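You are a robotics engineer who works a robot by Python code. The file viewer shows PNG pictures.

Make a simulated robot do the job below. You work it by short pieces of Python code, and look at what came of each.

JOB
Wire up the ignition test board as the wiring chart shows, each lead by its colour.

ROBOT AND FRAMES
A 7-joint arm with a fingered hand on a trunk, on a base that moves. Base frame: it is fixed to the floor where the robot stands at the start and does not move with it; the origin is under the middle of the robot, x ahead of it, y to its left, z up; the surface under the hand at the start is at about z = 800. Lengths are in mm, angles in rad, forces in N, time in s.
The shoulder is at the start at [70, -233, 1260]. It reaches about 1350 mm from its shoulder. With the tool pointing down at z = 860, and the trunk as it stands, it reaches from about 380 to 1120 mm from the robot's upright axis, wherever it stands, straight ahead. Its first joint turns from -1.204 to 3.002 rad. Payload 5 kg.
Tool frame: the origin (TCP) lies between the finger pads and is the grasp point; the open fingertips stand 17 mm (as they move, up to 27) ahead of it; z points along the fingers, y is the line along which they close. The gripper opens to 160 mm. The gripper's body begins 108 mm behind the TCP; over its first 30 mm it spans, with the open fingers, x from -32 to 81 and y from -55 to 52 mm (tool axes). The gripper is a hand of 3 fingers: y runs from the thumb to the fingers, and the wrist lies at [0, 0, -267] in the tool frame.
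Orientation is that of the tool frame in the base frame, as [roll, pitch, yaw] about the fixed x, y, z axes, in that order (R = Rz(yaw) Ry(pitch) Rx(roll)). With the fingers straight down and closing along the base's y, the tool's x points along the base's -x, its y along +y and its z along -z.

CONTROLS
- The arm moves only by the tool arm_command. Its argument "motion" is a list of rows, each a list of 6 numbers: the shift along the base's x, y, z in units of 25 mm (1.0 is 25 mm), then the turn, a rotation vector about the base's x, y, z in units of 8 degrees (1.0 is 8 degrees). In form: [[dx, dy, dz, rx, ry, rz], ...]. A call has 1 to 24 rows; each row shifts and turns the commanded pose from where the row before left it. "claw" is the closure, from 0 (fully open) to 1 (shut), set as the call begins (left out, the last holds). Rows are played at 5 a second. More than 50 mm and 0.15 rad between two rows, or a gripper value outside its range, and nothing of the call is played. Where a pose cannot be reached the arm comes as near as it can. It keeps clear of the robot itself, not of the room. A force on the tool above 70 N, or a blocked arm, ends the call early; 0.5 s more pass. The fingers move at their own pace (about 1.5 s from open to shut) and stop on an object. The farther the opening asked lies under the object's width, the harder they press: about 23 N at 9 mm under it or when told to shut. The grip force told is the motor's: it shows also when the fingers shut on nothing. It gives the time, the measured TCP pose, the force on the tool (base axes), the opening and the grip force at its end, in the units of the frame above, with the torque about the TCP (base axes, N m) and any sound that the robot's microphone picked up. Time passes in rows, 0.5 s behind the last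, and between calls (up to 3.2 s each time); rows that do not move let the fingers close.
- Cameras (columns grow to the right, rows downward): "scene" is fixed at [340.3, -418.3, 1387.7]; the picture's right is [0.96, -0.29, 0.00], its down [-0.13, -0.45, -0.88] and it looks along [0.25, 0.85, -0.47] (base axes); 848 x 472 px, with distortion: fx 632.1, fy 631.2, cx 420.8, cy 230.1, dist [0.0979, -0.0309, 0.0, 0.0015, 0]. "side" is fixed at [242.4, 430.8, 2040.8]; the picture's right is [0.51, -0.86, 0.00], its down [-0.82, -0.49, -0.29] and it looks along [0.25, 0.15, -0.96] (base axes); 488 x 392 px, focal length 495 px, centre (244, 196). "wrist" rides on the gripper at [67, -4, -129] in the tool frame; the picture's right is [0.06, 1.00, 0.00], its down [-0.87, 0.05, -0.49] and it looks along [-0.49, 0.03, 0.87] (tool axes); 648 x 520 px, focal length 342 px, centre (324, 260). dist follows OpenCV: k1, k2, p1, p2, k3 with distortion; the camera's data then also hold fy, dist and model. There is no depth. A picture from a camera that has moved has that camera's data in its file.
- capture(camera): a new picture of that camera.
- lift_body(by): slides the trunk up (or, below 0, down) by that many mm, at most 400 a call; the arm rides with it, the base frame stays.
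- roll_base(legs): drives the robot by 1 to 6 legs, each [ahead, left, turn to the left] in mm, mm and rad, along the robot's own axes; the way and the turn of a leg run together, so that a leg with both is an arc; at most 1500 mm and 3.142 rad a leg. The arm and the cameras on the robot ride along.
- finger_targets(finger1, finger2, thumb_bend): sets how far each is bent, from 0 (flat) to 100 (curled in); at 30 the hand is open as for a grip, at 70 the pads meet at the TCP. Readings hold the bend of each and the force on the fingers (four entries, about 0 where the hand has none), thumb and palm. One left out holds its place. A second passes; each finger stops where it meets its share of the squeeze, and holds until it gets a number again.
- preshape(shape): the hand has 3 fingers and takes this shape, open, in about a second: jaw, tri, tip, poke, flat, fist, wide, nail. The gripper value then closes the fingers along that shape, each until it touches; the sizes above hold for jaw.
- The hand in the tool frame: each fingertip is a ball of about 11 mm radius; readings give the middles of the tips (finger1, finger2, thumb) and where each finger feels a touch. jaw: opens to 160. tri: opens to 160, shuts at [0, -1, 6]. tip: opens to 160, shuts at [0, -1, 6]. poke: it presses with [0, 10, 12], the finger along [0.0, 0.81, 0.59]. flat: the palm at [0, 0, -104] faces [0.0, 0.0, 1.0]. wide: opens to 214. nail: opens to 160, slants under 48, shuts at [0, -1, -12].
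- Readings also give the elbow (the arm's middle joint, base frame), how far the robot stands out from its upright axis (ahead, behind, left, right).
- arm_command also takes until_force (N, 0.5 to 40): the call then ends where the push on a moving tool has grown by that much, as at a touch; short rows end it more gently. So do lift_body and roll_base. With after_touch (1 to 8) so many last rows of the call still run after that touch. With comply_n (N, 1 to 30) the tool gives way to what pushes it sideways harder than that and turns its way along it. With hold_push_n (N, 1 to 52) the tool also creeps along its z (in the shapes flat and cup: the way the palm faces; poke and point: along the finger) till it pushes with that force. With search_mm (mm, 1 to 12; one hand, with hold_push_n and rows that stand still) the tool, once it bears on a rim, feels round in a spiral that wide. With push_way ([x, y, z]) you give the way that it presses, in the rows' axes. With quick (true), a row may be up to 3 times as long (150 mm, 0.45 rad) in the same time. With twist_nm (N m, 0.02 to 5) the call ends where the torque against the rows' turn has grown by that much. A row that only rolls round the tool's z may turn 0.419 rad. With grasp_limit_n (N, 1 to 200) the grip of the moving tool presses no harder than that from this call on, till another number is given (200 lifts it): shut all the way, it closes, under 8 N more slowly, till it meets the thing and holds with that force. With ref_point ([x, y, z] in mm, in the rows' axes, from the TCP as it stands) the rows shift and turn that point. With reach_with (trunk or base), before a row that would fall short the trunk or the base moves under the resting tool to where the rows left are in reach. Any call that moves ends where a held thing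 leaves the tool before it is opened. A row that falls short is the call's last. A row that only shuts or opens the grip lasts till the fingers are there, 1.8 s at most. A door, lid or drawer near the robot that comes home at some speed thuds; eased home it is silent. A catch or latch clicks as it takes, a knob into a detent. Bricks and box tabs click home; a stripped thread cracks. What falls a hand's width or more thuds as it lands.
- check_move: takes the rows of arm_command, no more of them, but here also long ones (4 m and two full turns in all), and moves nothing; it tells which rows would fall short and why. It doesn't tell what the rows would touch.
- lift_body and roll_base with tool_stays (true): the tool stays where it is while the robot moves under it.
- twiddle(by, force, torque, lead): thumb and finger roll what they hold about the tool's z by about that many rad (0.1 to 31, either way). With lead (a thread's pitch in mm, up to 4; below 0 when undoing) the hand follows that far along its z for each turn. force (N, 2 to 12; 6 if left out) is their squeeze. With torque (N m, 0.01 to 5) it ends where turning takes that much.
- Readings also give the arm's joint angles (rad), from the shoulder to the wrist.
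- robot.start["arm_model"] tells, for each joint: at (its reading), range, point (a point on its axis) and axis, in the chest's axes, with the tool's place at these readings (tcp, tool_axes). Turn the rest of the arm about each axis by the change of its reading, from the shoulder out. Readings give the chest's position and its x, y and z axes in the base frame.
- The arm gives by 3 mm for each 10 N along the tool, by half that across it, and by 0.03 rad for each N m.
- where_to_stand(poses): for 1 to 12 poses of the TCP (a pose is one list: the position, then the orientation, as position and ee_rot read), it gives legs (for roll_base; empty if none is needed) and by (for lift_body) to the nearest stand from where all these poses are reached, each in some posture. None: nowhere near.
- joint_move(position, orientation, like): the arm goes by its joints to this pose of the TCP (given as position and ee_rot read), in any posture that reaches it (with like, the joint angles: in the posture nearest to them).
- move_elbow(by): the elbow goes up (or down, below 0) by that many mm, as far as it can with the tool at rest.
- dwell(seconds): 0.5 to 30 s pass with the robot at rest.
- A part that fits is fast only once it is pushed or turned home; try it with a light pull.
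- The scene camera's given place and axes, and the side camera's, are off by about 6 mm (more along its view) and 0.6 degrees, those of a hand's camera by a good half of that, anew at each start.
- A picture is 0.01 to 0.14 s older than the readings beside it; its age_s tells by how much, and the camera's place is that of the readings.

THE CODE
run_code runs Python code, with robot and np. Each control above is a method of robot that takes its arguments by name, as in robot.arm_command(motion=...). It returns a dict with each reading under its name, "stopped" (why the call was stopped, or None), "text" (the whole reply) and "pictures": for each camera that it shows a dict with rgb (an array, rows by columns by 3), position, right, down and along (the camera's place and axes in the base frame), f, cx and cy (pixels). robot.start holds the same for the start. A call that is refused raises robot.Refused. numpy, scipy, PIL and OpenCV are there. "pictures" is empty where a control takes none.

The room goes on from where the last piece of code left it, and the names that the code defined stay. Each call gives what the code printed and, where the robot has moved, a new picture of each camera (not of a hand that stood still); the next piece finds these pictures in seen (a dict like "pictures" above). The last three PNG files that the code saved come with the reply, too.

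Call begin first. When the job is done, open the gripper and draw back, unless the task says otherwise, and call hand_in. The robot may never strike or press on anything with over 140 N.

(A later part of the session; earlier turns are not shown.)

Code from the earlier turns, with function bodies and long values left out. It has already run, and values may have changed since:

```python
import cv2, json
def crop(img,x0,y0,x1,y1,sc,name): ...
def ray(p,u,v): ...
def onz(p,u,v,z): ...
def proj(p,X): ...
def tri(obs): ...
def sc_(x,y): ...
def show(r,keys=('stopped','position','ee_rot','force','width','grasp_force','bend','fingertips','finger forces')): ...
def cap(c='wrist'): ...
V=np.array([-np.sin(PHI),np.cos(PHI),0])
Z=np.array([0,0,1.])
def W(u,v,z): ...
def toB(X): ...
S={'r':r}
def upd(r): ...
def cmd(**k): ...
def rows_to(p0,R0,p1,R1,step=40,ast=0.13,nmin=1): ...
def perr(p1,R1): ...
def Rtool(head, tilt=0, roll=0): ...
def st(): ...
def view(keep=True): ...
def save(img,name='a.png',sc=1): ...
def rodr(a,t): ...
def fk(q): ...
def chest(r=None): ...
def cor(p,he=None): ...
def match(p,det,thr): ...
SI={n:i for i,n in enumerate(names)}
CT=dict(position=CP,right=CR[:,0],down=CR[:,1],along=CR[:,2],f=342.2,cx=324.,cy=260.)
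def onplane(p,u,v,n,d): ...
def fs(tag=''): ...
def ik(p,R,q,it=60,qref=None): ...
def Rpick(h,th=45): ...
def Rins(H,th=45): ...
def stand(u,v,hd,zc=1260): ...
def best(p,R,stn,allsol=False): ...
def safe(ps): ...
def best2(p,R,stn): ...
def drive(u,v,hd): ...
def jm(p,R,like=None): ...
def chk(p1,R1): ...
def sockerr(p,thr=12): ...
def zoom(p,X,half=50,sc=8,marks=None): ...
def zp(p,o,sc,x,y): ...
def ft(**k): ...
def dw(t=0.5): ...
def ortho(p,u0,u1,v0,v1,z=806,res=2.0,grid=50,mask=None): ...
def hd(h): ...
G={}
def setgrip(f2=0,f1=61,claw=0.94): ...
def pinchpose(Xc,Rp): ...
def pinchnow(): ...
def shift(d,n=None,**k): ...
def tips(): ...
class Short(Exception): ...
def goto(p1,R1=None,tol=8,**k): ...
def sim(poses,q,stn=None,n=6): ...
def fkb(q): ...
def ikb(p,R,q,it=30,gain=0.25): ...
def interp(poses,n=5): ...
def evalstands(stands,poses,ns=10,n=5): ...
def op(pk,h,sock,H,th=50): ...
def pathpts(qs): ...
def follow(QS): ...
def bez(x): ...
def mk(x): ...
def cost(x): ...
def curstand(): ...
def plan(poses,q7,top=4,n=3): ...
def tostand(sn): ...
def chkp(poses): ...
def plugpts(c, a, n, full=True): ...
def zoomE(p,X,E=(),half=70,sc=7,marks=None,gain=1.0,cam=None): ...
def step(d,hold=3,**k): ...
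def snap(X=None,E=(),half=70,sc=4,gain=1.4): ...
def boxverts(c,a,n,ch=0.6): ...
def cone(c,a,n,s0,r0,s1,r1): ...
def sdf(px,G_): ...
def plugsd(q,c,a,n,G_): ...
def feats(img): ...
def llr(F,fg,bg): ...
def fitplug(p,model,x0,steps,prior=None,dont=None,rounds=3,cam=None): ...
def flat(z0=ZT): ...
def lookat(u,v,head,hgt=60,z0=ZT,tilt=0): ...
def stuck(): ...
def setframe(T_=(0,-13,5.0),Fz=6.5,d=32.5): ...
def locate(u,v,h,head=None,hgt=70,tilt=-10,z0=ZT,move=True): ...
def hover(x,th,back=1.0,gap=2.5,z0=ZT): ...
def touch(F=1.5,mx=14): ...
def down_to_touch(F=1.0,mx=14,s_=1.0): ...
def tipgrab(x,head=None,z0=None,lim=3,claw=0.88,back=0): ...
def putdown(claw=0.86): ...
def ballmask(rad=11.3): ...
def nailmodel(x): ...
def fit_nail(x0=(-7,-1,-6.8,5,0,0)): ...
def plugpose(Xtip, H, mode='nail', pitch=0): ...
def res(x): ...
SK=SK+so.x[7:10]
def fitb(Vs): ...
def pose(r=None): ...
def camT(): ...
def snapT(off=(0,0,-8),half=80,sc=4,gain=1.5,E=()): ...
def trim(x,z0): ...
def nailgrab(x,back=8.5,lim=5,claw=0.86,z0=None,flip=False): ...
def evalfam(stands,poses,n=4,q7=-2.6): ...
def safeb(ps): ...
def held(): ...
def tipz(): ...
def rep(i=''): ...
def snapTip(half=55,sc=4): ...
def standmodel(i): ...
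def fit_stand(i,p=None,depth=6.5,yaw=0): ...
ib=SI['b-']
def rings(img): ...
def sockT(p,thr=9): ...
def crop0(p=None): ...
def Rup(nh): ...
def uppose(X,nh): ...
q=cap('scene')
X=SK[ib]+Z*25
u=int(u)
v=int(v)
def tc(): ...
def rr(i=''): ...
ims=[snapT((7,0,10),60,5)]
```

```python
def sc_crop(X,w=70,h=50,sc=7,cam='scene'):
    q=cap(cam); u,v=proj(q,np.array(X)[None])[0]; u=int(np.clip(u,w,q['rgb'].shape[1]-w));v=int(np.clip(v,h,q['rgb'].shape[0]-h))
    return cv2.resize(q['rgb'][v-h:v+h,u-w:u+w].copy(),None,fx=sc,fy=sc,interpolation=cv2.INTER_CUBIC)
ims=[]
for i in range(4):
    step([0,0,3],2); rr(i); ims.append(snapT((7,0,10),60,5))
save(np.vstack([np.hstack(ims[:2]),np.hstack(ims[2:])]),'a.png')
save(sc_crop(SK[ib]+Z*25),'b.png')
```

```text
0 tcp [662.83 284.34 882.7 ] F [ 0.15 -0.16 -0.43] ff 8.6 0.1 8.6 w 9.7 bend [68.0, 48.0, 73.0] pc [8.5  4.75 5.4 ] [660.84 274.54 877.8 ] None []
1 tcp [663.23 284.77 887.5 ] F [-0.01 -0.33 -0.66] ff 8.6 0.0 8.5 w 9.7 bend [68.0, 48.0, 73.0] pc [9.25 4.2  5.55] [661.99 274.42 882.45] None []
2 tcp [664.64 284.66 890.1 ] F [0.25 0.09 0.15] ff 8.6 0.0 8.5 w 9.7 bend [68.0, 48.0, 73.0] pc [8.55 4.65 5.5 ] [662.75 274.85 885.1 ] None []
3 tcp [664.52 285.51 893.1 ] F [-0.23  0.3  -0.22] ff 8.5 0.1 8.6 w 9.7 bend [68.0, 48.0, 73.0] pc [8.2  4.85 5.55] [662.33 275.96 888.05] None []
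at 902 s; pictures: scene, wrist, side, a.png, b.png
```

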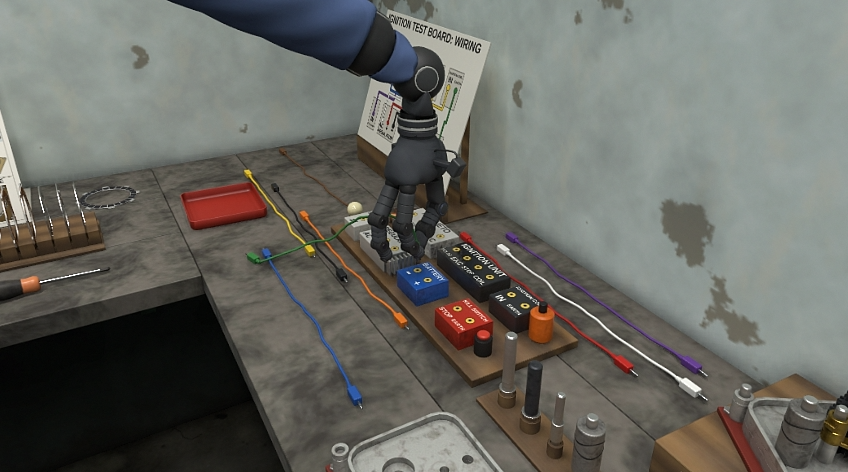

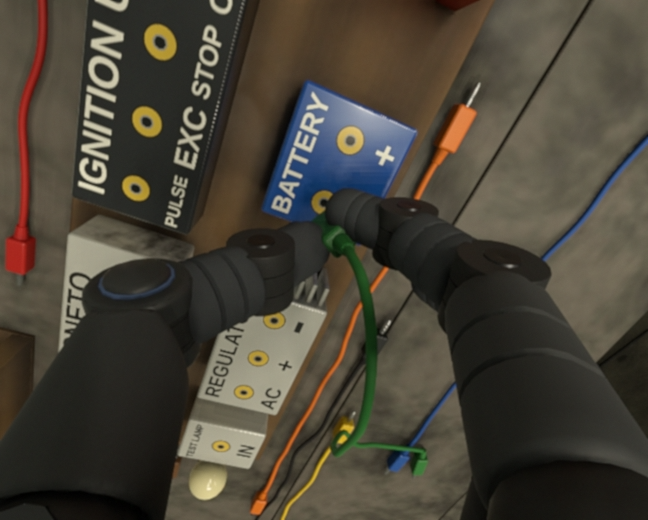

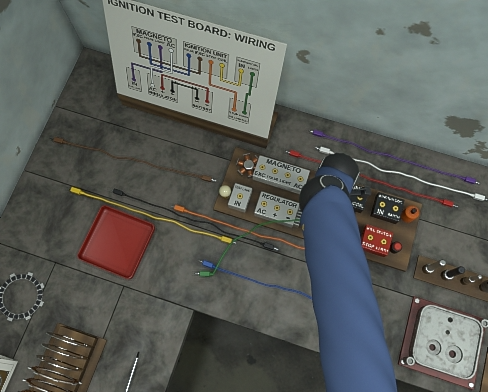

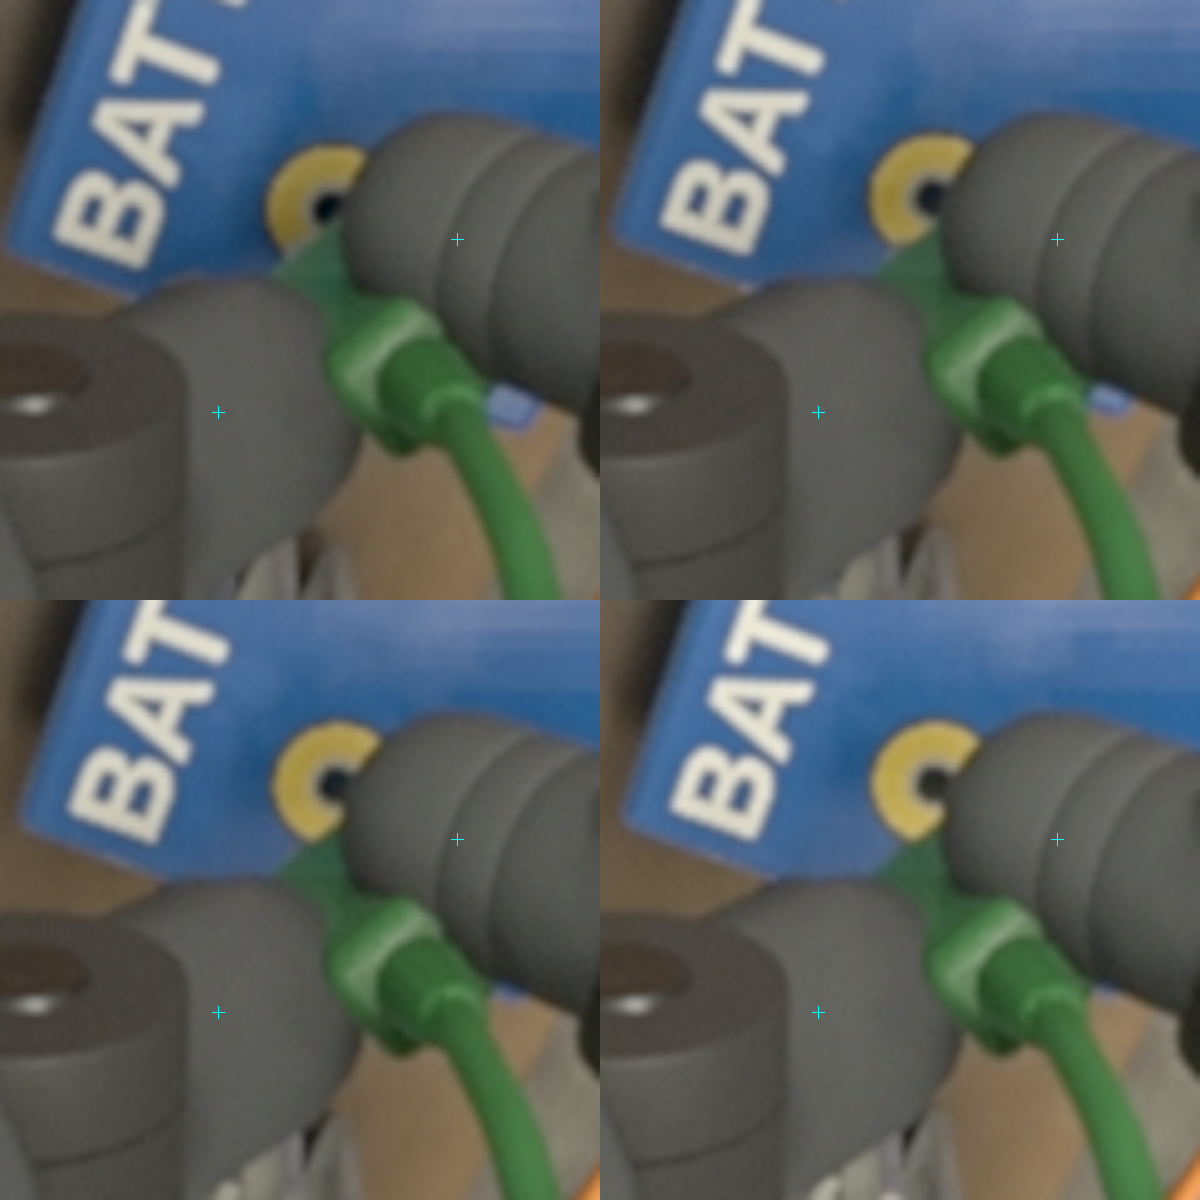

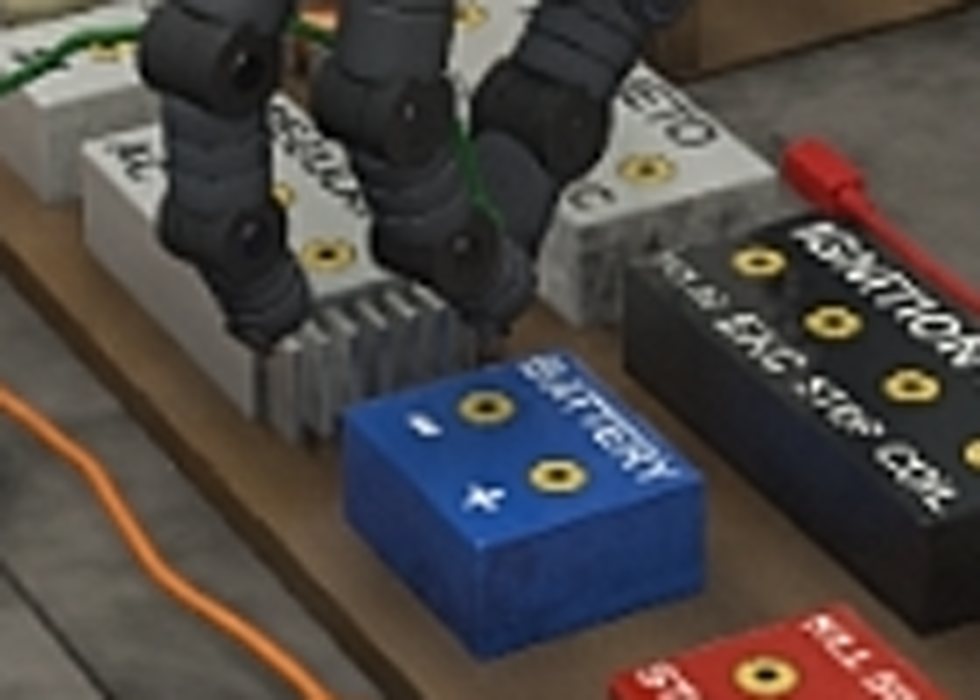

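```python
fs(); print(S['r']['touch'])
tp,tR=pose()
e,nn=sockT(view(False)); print(toB(e),nn)
tp0=W(662.32,284.35,880.3)
print('tip from socket',tR.T@(SK[ib]+e-Z*1.5-tp0),'vertical in tool',tR.T@-Z)
def upmodel(x):
    # centre xyz, yaw about z (normal angle from +y toward +x), tilt x, tilt y
    a=np.array([np.tan(np.radians(x[4])),np.tan(np.radians(x[5])),1.]);a/=np.linalg.norm(a)
    n=np.array([np.sin(np.radians(x[3])),np.cos(np.radians(x[3])),0]);n=n-a*(n@a);n/=np.linalg.norm(n)
    return np.array(x[:3]),a,n
p=view(False);ims=[]
for z0 in (5,8,11):
    pr=lambda x:((x[2]-z0)/1.0)**2+((x[3]-35)/15)**2+(x[4]/10)**2+(x[5]/10)**2
    x,qi,qo=fitplug(p,upmodel,[8,4,z0,35,0,-5],[1,1,1,5,3,3],prior=pr,dont=ballmask(10.3),rounds=4,cam=CT)
    c,a,n=upmodel(x);print(x,'tip',c+a*26.5,qi,qo)
    ims.append(zoomE(p,c,plugpts(c,a,n),45,7,gain=1.4,cam=CT)[0])
save(np.hstack(ims),'a.png')
```

```text
[68.0, 48.0, 73.0] [[14.8, 12.6, 7.4], [-15.0, 55.4, 5.4], [0.0, -6.6, 2.1]] [8.5, 0.1, 0.0, 0.1, 8.6, 0.1] 9.7 8.5
[[11.1, 9.5, 5.8], None, [5.3, 0.2, 5.3]]
[0.34 0.86 0.  ] ['iPULSE', 'iEXC', 'iSTOP', 'lamp', 'rAC', 'r+', 'r-', 'b+']
tip from socket [ 4.96  1.28 34.68] vertical in tool [-0.03 -0.05  1.  ]
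[ 7.75  6.92  5.02 42.56 -7.12 -9.57] tip [ 4.51  2.55 30.96] 0.9923430321592649 0.04251012145748988
[  6.34   7.08   8.04  38.35  -6.26 -10.19] tip [ 3.5   2.42 33.97] 0.9723076923076923 0.012578616352201259
[  4.77   7.11  11.03  37.28  -5.17 -11.38] tip [ 2.43  1.91 36.91] 0.9773413897280967 0.019313304721030045
at 902 s; pictures: a.png
```

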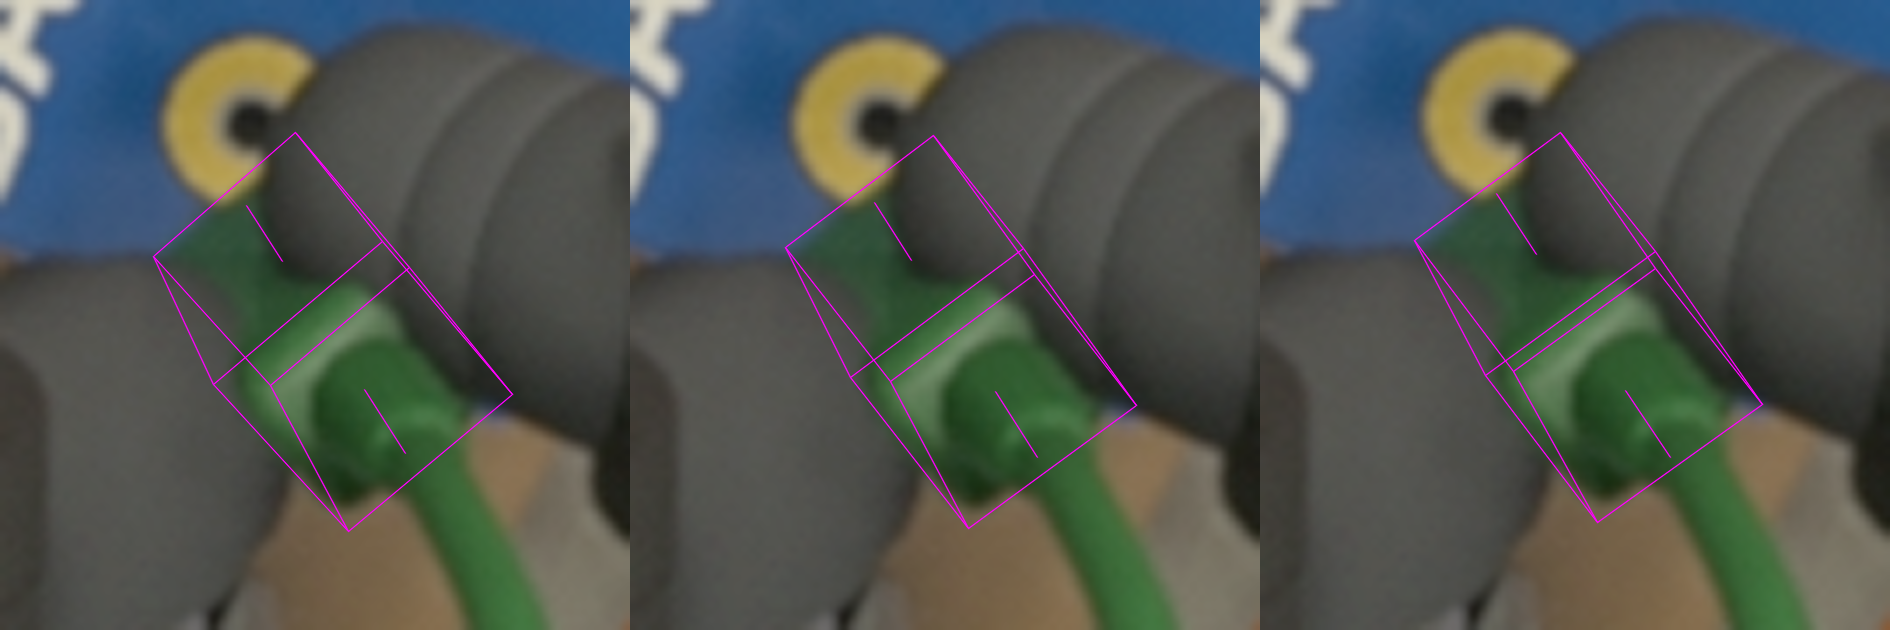

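```python
c,a,n=upmodel([7,6,7.5,38,-6,-8.5]); G['a']=a; G['tip']=np.array([4.3,1.8,33.7]); print(a,c+a*26.5)
it=SI['cE']
p1,R1=plugpose(SK[ib]+Z*45,-71,'up'); p2,R2=plugpose(SK[it]+Z*45,-71,'up'); p3,R3=plugpose(SK[it]-Z*14,-71,'up')
print(chkp([(p1,R1),(p2,R2),(p3,R3)]))
goto(p1,R1,step=10); rr()
goto(p2,R2,step=12); rr()
goto(*plugpose(SK[it]+Z*12,-71,'up'),step=10); rr(); st()
p=view(False); e,nn=sockT(p); print(toB(e),nn)
save(np.hstack([snapT((7,0,10),70,5),sc_crop(SK[it]+Z*15,50,50,7)]),'a.png')
```

```text
[-0.1  -0.15  0.98] [ 4.26  2.1  33.57]
True
Traceback (most recent call last):
  File "code87", line 5, in <module>
    goto(p1,R1,step=10); rr()
                         ~~^^
  File "code84", line 7, in rr
    print(i,'tcp',toB(tp),'F',toB(r['mean force']),'ff',r['finger forces'][0],r['finger forces'][1],r['finger forces'][4],'w',r['width'],'bend',r['bend'],'pc',c,None if c is None else toB(tp+tR@c),r['stopped'],[l for l in r['text'].split('\n') if 'sound' in l or 'hear' in l])
                                  ~^^^^^^^^^^^^^^
KeyError: 'mean force'
at 903 s; pictures: scene, wrist, side
```

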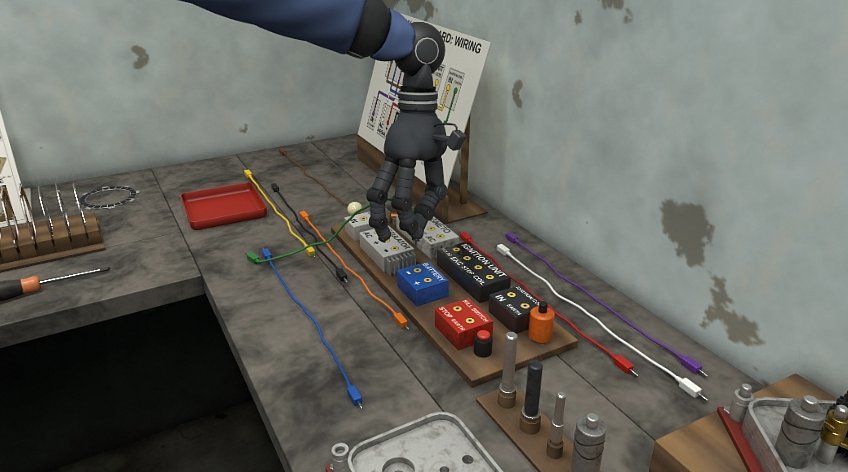

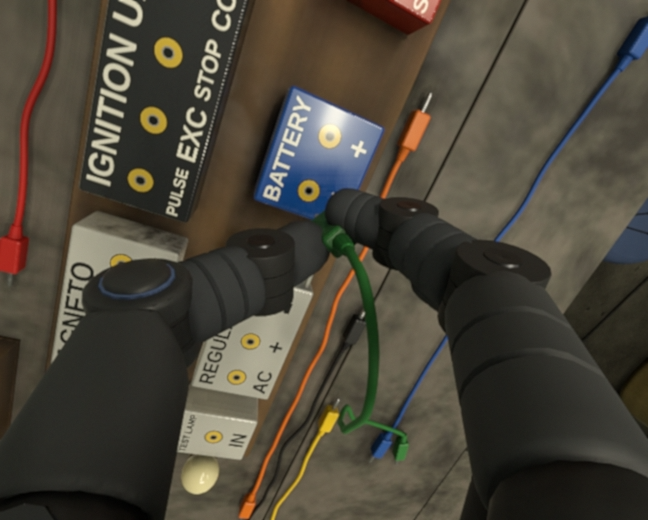

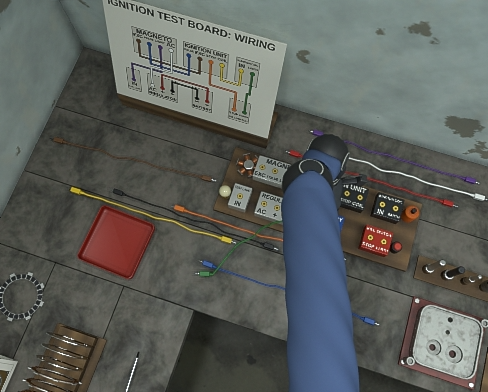

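```python
def MF(): r=S['r']; return toB(r.get('mean force',r['force']))
def snd(r=None): r=r or S['r']; return [l for l in r['text'].split('\n') if 'sound' in l or 'hear' in l or 'click' in l]
def rr(i=''):
    r=S['r'];tp,tR=pose();c=tc()
    print(i,'tip',tipz(),'F',MF(),'ff',r['finger forces'][0],r['finger forces'][1],r['finger forces'][4],'w',r['width'],'bend',r['bend'],'pc',c,r['stopped'],snd())
goto(p2,R2,step=12); rr()
goto(*plugpose(SK[it]+Z*12,-71,'up'),step=10); rr(); st()
p=view(False); e,nn=sockT(p); print(toB(e),nn,toB(SK[it]))
save(np.hstack([snapT((7,0,10),70,5),sc_crop(SK[it]+Z*15,50,50,7)]),'a.png')
```

```text
pose error (np.float64(5.259642309112223), np.float64(0.20409335604555887))
 tip [753.26 107.01 895.19] F [ 0.53  0.09 -0.5 ] ff 8.6 0.1 8.5 w 9.7 bend [68.0, 48.0, 73.0] pc [9.1  4.35 5.75] None []
 tip [751.99 112.98 857.8 ] F [ 0.12  0.08 -1.5 ] ff 8.6 0.0 8.6 w 9.7 bend [68.0, 48.0, 73.0] pc [8.35 4.45 5.75] None []
tcpB [755.75 122.33 890.3 ] zB [-0.1, -0.14, -0.98] xB [0.33, -0.94, 0.1] F [0.1, 0.1, -1.5] w 9.7 g 8.2 q [0.216, 1.916, -1.854, 0.654, -0.375, 1.347, -0.613] elb [ 279.89  158.51 1284.2 ] None
[ 0.86 -0.85  0.  ] ['mAC', 'iPULSE', 'iEXC', 'iSTOP', 'iCOIL', 'cE', 'b-', 'b+', 'kSTOP'] [751.92 111.33 847.39]
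at 908 s; pictures: scene, wrist, side, a.png
```

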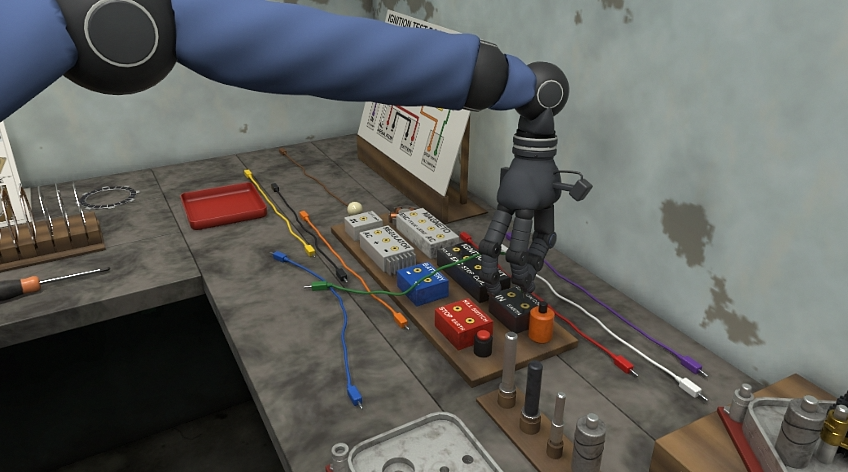

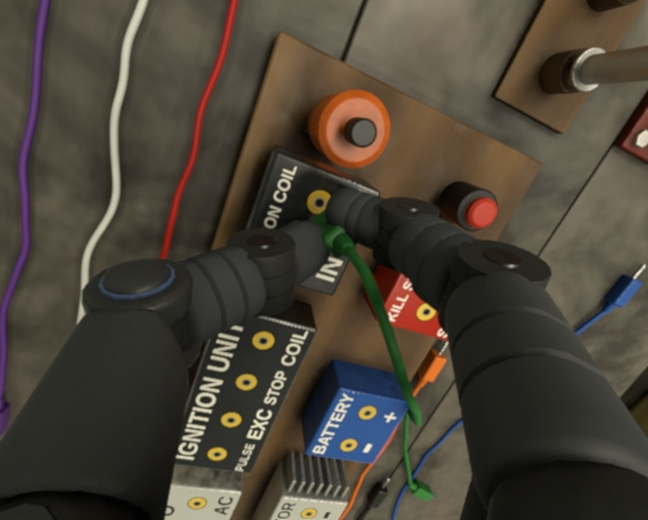

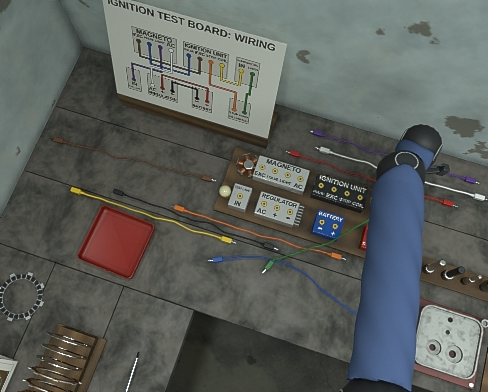

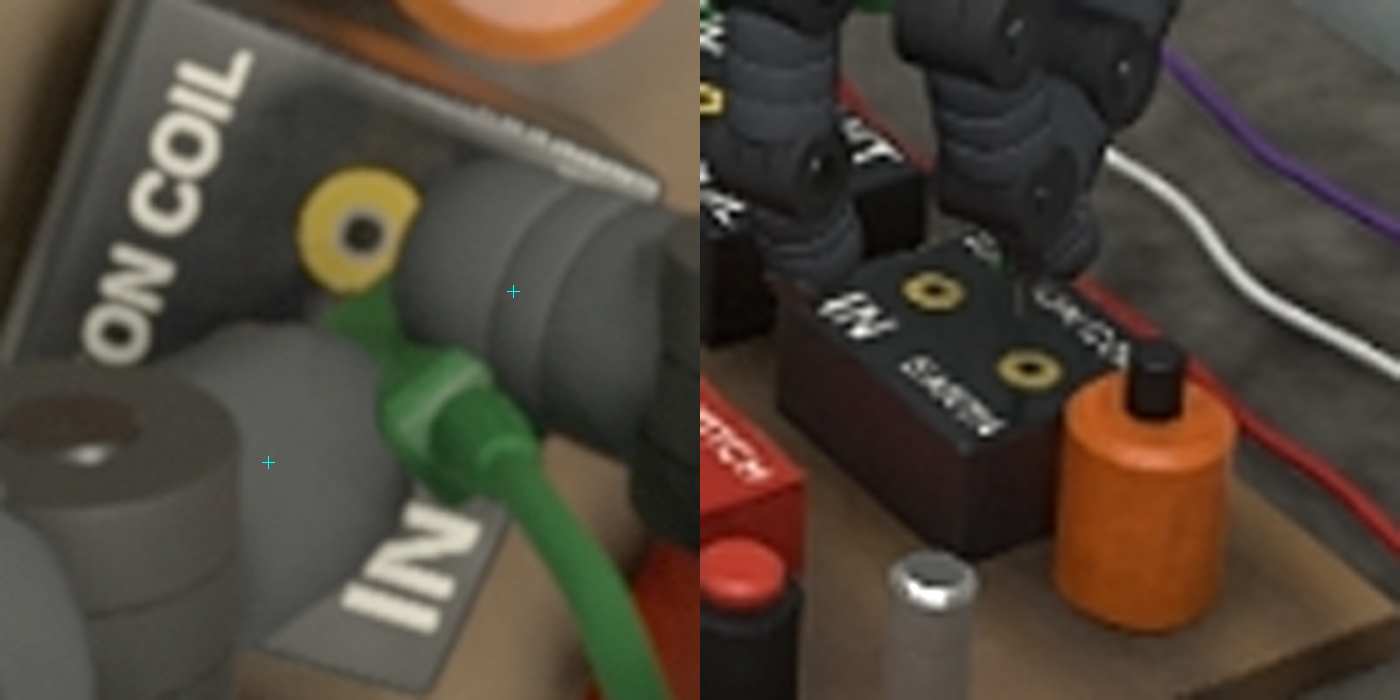

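```python
def tiperr(i):
    p=view(False);e,nn=sockT(p);tp,tR=pose()
    return tp+tR@G['tip']-(SK[i]+e),p
def servo(i,h,n=3,tol=0.5):
    for k in range(n):
        d,p=tiperr(i); m=-(d-Z*h)
        if np.linalg.norm(m[:2])<tol and abs(m[2])<1: break
        step(m,2)
    d,p=tiperr(i);print('servo',k,toB(d),MF());return d
servo(it,4)
dw(0.6); F0=MF(); print(F0)
ims=[]
for k in range(8):
    d,p=tiperr(it); m=np.r_[-0.6*d[:2] if d[2]>0.5 else np.zeros(2),-1.3]
    step(m,3); d,p=tiperr(it); rr(k); print('    err',toB(d),'dF',MF()-F0)
    ims.append(snapT((7,0,10),45,5))
    if (MF()-F0)[2]>3: break
while len(ims)%4: ims.append(ims[0]*0)
save(np.vstack([np.hstack(ims[i:i+4]) for i in range(0,len(ims),4)]),'a.png')
save(sc_crop(SK[it]+Z*15,50,40,9),'b.png')
```

```text
servo 2 [-0.24 -1.1   4.61] [ 0.09 -0.28 -0.05]
[-0.   -0.16 -0.4 ]
0 tip [751.82 110.09 850.4 ] F [ 0.15 -0.26  0.01] ff 8.7 0.0 8.6 w 9.7 bend [68.0, 48.0, 73.0] pc [8.7  4.45 5.75] None []
    err [-0.51 -0.89  3.01] dF [ 0.15 -0.09  0.41]
1 tip [753.85 110.58 848.93] F [ 0.33 -0.18 -0.07] ff 8.6 0.0 8.5 w 9.7 bend [68.0, 48.0, 73.0] pc [8.5  4.35 5.5 ] None []
    err [-0.35  0.74  1.54] dF [ 0.33 -0.02  0.33]
2 tip [752.97 108.71 848.9 ] F [ 0.25 -0.35 -0.21] ff 8.6 0.1 8.6 w 9.7 bend [68.0, 48.0, 73.0] pc [8.3  4.65 5.5 ] None []
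    err [ 0.69 -2.46  1.51] dF [ 0.26 -0.19  0.19]
3 tip [752.85 109.88 848.92] F [-0.03 -0.31  0.36] ff 8.8 0.0 8.8 w 9.7 bend [68.0, 48.0, 73.0] pc [8.1  4.95 5.35] None []
    err [-0.02 -1.51  1.54] dF [-0.02 -0.15  0.76]
4 tip [753.11 112.49 846.72] F [-0.47 -1.18  3.83] ff 9.4 0.0 8.2 w 9.7 bend [68.0, 48.0, 73.0] pc [8.85 4.6  5.25] None []
    err [-0.48  1.23 -0.66] dF [-0.47 -1.01  4.23]
at 917 s; pictures: scene, wrist, side, a.png, b.png
```

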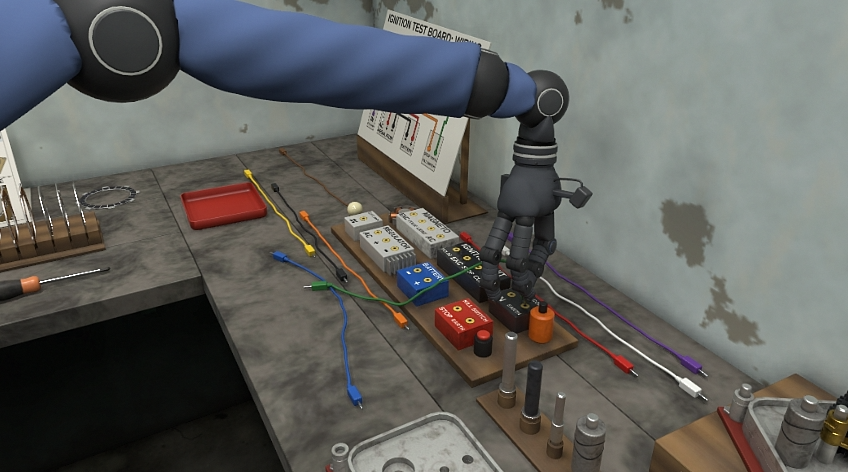

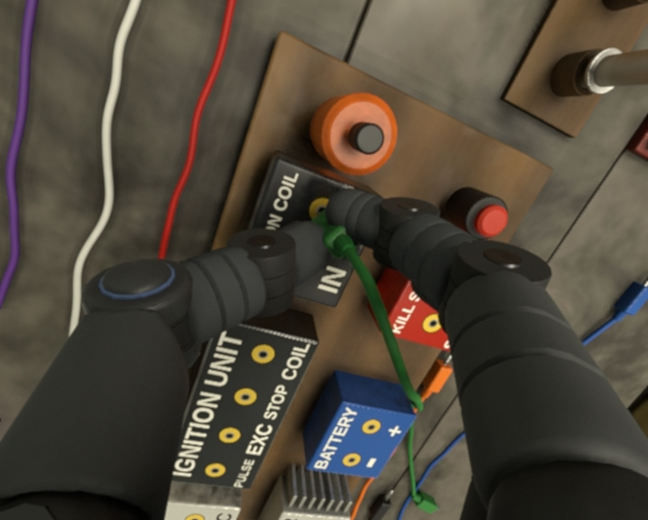

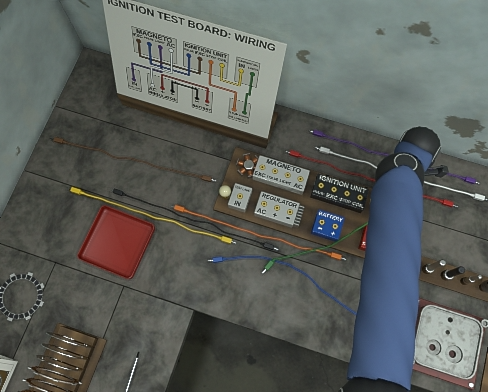

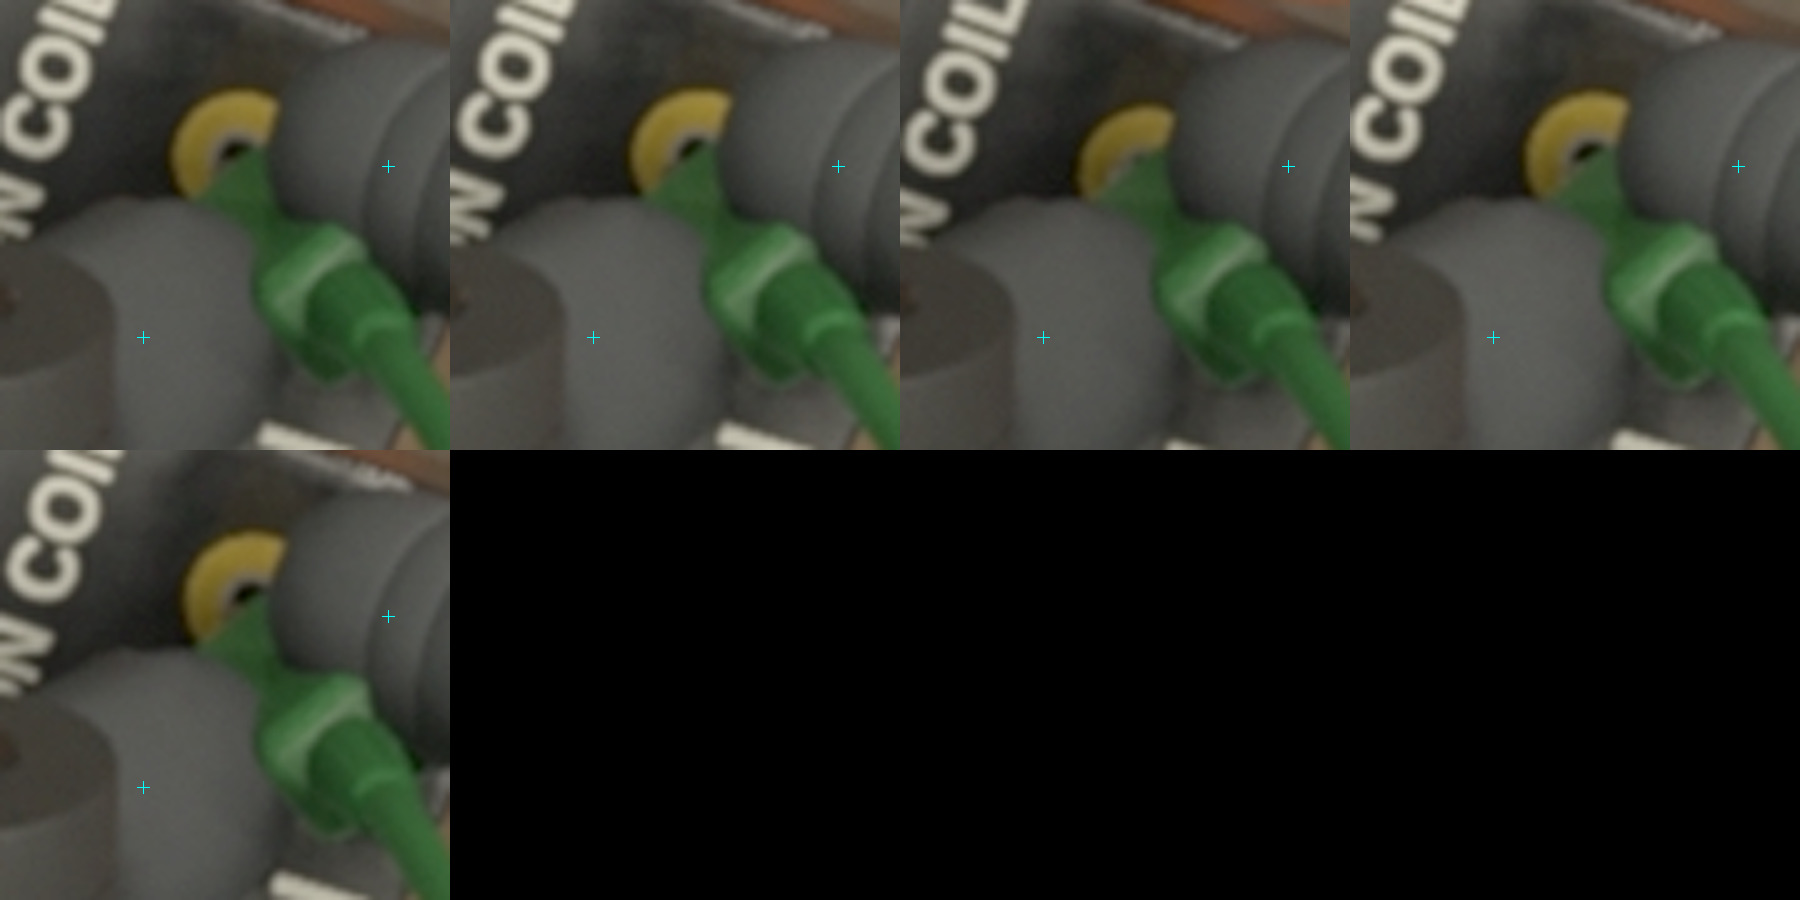

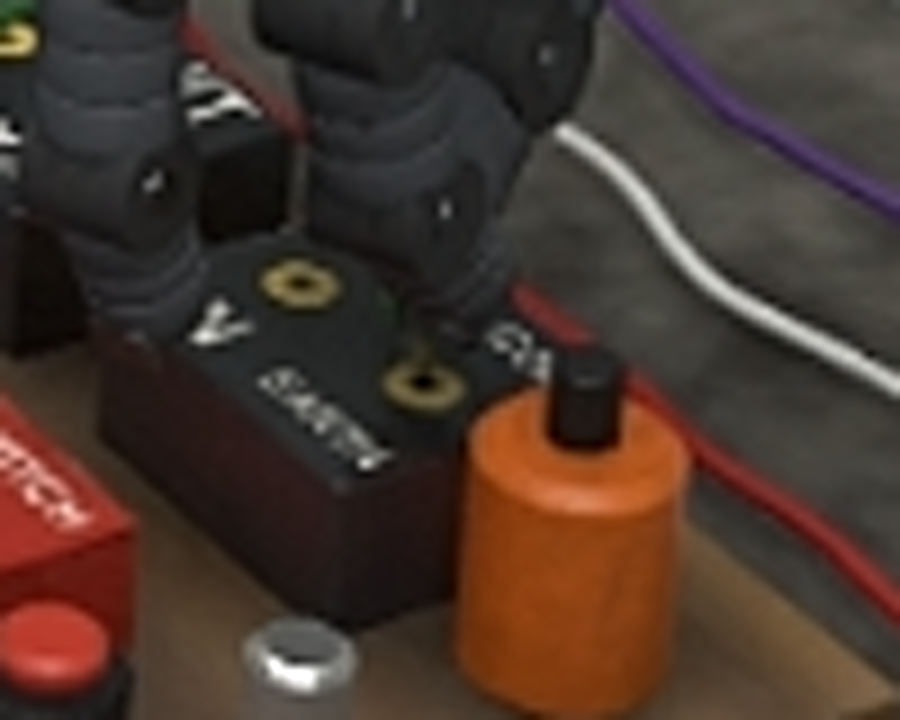

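```python
step([0,0,8],3); rr()
def tr(tag):
    d,p=tiperr(it); print(tag,'enc',tipz(),'vis',toB(d),'q',S['r']['joint angles'],S['r']['chest position'])
tr('0')
for k in range(4):
    cmd(motion=[[0]*6]*3); tr('still')
for k in range(6):
    step([0,0,0.3],3); tr('z.3')
for k in range(6):
    step(V*0.5,3); tr('v.5')
for k in range(6):
    step(-V*0.5,3); tr('v-.5')
for k in range(2):
    dw(1); tr('dwell')
```

```text
tip [752.14 113.72 853.5 ] F [ 0.31  0.21 -0.34] ff 8.8 0.0 8.7 w 9.7 bend [68.0, 48.0, 73.0] pc [9.05 4.95 5.55] None []
0 enc [752.14 113.72 853.5 ] vis [-0.56  3.32  6.11] q [0.22, 1.913, -1.857, 0.653, -0.372, 1.346, -0.611] [-462.2, -102.2, 1134.4]
still enc [752.03 113.64 853.6 ] vis [-0.52  3.2   6.21] q [0.22, 1.913, -1.857, 0.653, -0.372, 1.346, -0.611] [-462.2, -102.2, 1134.4]
still enc [752.03 113.64 853.6 ] vis [-0.57  3.18  6.21] q [0.22, 1.913, -1.857, 0.653, -0.372, 1.346, -0.611] [-462.2, -102.2, 1134.4]
still enc [752.03 113.64 853.6 ] vis [-0.56  3.2   6.21] q [0.22, 1.913, -1.857, 0.653, -0.372, 1.346, -0.611] [-462.2, -102.2, 1134.4]
still enc [752.03 113.64 853.6 ] vis [-0.56  3.21  6.21] q [0.22, 1.913, -1.857, 0.653, -0.372, 1.346, -0.611] [-462.2, -102.2, 1134.4]
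z.3 enc [752.35 113.26 853.7 ] vis [-0.26  2.83  6.31] q [0.222, 1.913, -1.859, 0.651, -0.372, 1.347, -0.611] [-462.2, -102.2, 1134.4]
z.3 enc [752.39 112.03 855.5 ] vis [-0.08  1.4   8.11] q [0.22, 1.915, -1.857, 0.654, -0.372, 1.346, -0.611] [-462.2, -102.2, 1134.4]
z.3 enc [753.01 111.58 855.2 ] vis [0.09 1.37 7.81] q [0.222, 1.913, -1.861, 0.653, -0.37, 1.347, -0.611] [-462.2, -102.2, 1134.4]
z.3 enc [752.17 112.9  855.32] vis [-1.23  2.76  7.94] q [0.218, 1.915, -1.855, 0.654, -0.372, 1.346, -0.611] [-462.2, -102.1, 1134.4]
z.3 enc [752.41 112.58 855.61] vis [-0.68  2.22  8.22] q [0.22, 1.915, -1.857, 0.653, -0.37, 1.347, -0.611] [-462.2, -102.2, 1134.4]
z.3 enc [752.39 112.49 855.61] vis [-0.67  2.17  8.22] q [0.22, 1.915, -1.857, 0.653, -0.37, 1.347, -0.611] [-462.2, -102.2, 1134.4]
v.5 enc [752.44 113.38 855.81] vis [-0.97  3.1   8.42] q [0.218, 1.915, -1.855, 0.653, -0.372, 1.347, -0.611] [-462.2, -102.2, 1134.4]
v.5 enc [752.45 113.43 855.8 ] vis [-1.04  3.05  8.41] q [0.218, 1.915, -1.855, 0.653, -0.37, 1.347, -0.611] [-462.2, -102.2, 1134.4]
v.5 enc [752.45 113.43 855.8 ] vis [-0.76  3.02  8.41] q [0.218, 1.915, -1.855, 0.653, -0.37, 1.347, -0.611] [-462.2, -102.2, 1134.4]
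v.5 enc [752.92 113.42 856.7 ] vis [-0.1   2.47  9.31] q [0.216, 1.913, -1.854, 0.653, -0.372, 1.347, -0.609] [-462.2, -102.2, 1134.4]
v.5 enc [751.79 113.87 857.6 ] vis [-0.55  3.89 10.21] q [0.213, 1.915, -1.85, 0.653, -0.372, 1.349, -0.609] [-462.2, -102.2, 1134.4]
v.5 enc [751.81 113.97 857.6 ] vis [-0.57  3.92 10.21] q [0.213, 1.915, -1.85, 0.653, -0.372, 1.347, -0.609] [-462.2, -102.2, 1134.4]
v-.5 enc [751.81 113.97 857.6 ] vis [-0.58  3.93 10.21] q [0.213, 1.915, -1.85, 0.653, -0.372, 1.349, -0.609] [-462.2, -102.2, 1134.4]
v-.5 enc [752.21 116.01 856.3 ] vis [-0.27  3.8   8.91] q [0.215, 1.913, -1.852, 0.651, -0.37, 1.349, -0.609] [-462.3, -102.2, 1134.4]
v-.5 enc [752.31 115.99 856.3 ] vis [-0.21  3.71  8.91] q [0.215, 1.913, -1.852, 0.651, -0.37, 1.349, -0.609] [-462.2, -102.2, 1134.4]
v-.5 enc [751.82 115.99 856.5 ] vis [-0.85  3.81  9.11] q [0.213, 1.915, -1.85, 0.654, -0.372, 1.346, -0.609] [-462.2, -102.2, 1134.4]
v-.5 enc [752.32 112.74 855.4 ] vis [-1.4   2.6   8.01] q [0.218, 1.916, -1.854, 0.658, -0.372, 1.344, -0.609] [-462.2, -102.2, 1134.4]
v-.5 enc [752.24 112.86 855.9 ] vis [-1.34  2.51  8.51] q [0.218, 1.916, -1.855, 0.654, -0.37, 1.347, -0.611] [-462.2, -102.2, 1134.4]
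dwell enc [752.14 112.88 855.9 ] vis [-1.35  2.53  8.51] q [0.218, 1.916, -1.855, 0.654, -0.37, 1.347, -0.609] [-462.2, -102.2, 1134.4]
dwell enc [752.14 112.88 855.9 ] vis [-1.32  2.52  8.51] q [0.218, 1.916, -1.855, 0.654, -0.37, 1.347, -0.609] [-462.2, -102.2, 1134.4]
at 938 s; pictures: scene, wrist, side
```

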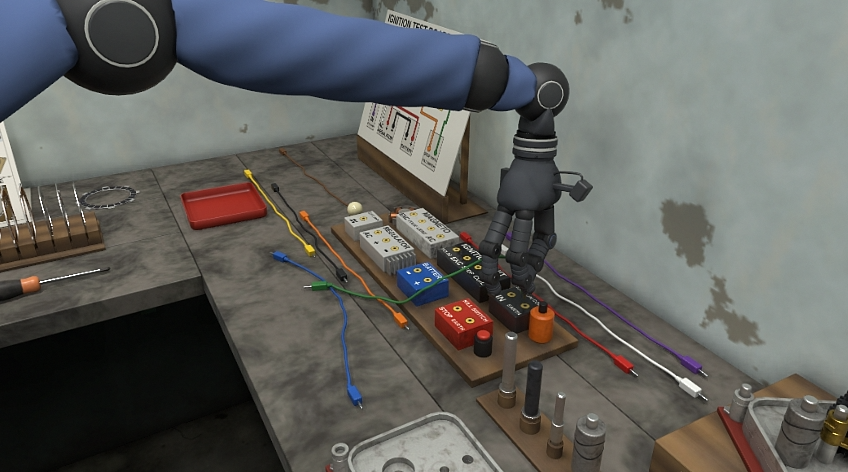

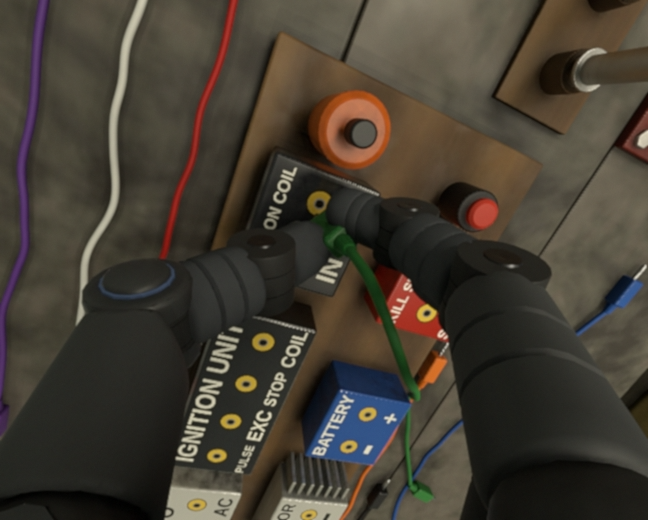

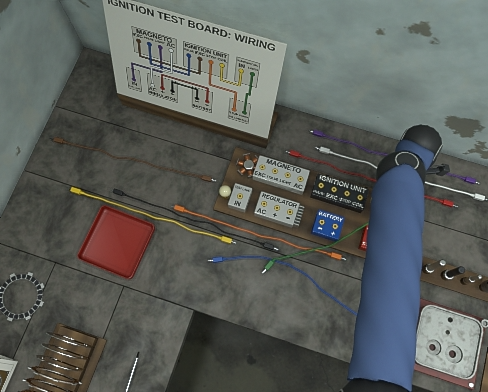

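```python
def lift(by,**k): return upd(robot.lift_body(by=float(by),**k))
for by in (-1,-1,-2,-0.5,2,2.5):
    t0=S['r']['time']; r=lift(by); tr(str(by)); print('   ',r['time']-t0,r['stopped'],r['force'])
```

```text
-1 enc [751.68 112.86 855.4 ] vis [-1.68  2.5   8.01] q [0.218, 1.916, -1.854, 0.66, -0.372, 1.344, -0.611] [-462.2, -102.2, 1134.4]
    0.5 None [0.1, -0.2, -0.6]
-1 enc [752.16 111.35 855.  ] vis [-1.34  1.72  7.61] q [0.22, 1.915, -1.857, 0.658, -0.37, 1.344, -0.611] [-462.2, -102.2, 1134.4]
    0.5 None [0.2, 0.0, -1.0]
-2 enc [752.77 111.83 852.9 ] vis [-0.21  1.29  5.51] q [0.218, 1.915, -1.854, 0.653, -0.387, 1.347, -0.625] [-461.6, -103.5, 1128.5]
    0.7000000000000455 None [-0.5, -0.1, 0.0]
-0.5 enc [752.58 111.88 853.  ] vis [-0.54  0.93  5.61] q [0.218, 1.915, -1.854, 0.651, -0.387, 1.347, -0.625] [-461.8, -103.7, 1128.5]
    0.39999999999997726 None [0.7, 0.5, 0.4]
2 enc [751.95 111.24 853.71] vis [-1.74  1.77  6.32] q [0.216, 1.918, -1.85, 0.656, -0.387, 1.346, -0.627] [-461.9, -103.7, 1128.5]
    0.6000000000000227 None [-0.9, 0.3, 0.5]
2.5 enc [750.73 112.22 856.81] vis [-1.48  1.7   9.42] q [0.218, 1.918, -1.854, 0.658, -0.375, 1.346, -0.614] [-461.3, -103.0, 1134.3]
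    0.7999999999999545 None [-1.1, -1.0, -0.2]
at 942 s; pictures: scene, wrist, side
```

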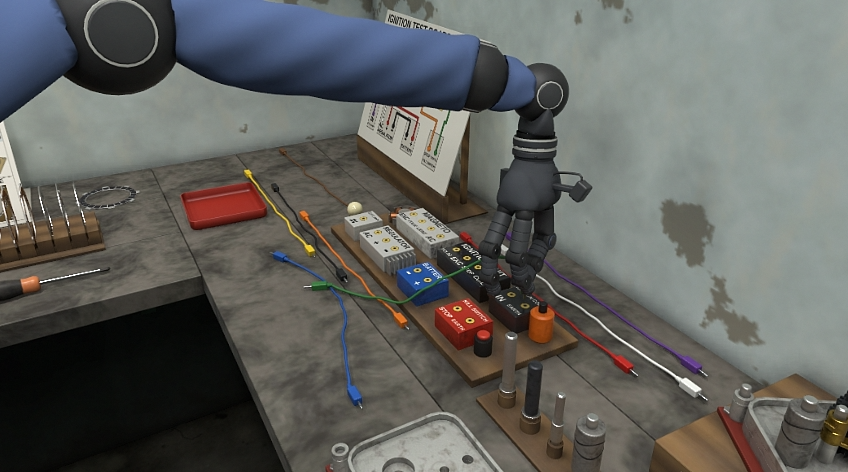

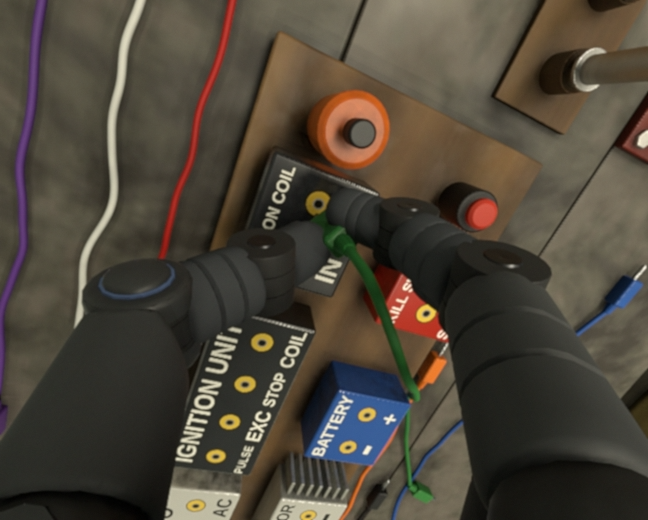

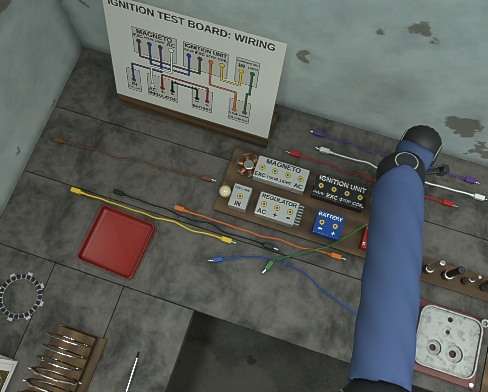

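```python
def align(i,aim,h,n=8,tol=0.6,g=0.7):
    for k in range(n):
        d,p=tiperr(i); m=-(d-W(aim[0],aim[1],h))
        if np.linalg.norm(m[:2])<tol and abs(m[2])<0.9: return d
        step(m*(g if np.linalg.norm(m)<4 else 1),2)
    return tiperr(i)[0]
def peck(i,aims,h0=2.5,deep=-1.8,Fmax=2.2):
    ims=[]
    for aim in aims:
        d=align(i,aim,h0); dw(0.5); F0=MF(); print('aim',aim,'at',toB(d),'F0',F0)
        for k in range(8):
            m=np.r_[-0.4*(d-W(aim[0],aim[1],0))[:2] if d[2]>1.3 else np.zeros(2),-1.0]
            step(m,3); d,p=tiperr(i); F=MF()-F0
            print('   ',toB(d),F,S['r']['stopped'] or '')
            if F[2]>Fmax or d[2]<deep: break
        ims.append(snapT((7,0,10),45,5))
        if d[2]<deep: return True,ims,F0
        step([0,0,h0-d[2]],2)
    return False,ims,F0
def tile(ims,n=4,name='a.png'):
    ims=list(ims);h,w=ims[0].shape[:2];ims=[cv2.resize(im,(w,h)) if im.shape[:2]!=(h,w) else im for im in ims]
    n=min(n,len(ims))
    while len(ims)%n: ims.append(ims[0]*0)
    im=np.vstack([np.hstack(ims[i:i+n]) for i in range(0,len(ims),n)])
    if im.shape[1]>1900: im=cv2.resize(im,None,fx=1900/im.shape[1],fy=1900/im.shape[1],interpolation=cv2.INTER_AREA)
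    save(im,name)
ok,ims,F0=peck(it,[(0,-1.8),(1,-3),(-1,-3)]); print(ok); rr()
tile(ims); save(sc_crop(SK[it]+Z*15,50,40,9),'b.png')
```

```text
aim (0, -1.8) at [ 0.19 -1.32  2.91] F0 [-0.41  0.4  -0.26]
    [-1.25 -1.5   0.52] [ 0.63 -0.5  -0.16] 
    [-1.07 -1.17 -0.07] [ 0.18 -0.17  0.11] 
    [-1.29 -1.63 -1.09] [ 0.54 -0.57  0.36] 
    [-1.32 -1.63 -1.19] [ 0.26 -0.77 -0.11] 
    [-0.44 -3.46 -0.49] [ 0.27 -0.55  0.38] 
    [-0.19 -2.64 -3.08] [-0.1  -0.66  1.2 ] 
True
 tip [753.53 106.92 844.31] F [-0.52 -0.27  0.94] ff 9.0 0.0 8.4 w 9.7 bend [68.0, 48.0, 73.0] pc [7.8  4.8  5.15] None []
at 951 s; pictures: scene, wrist, side, a.png, b.png
```

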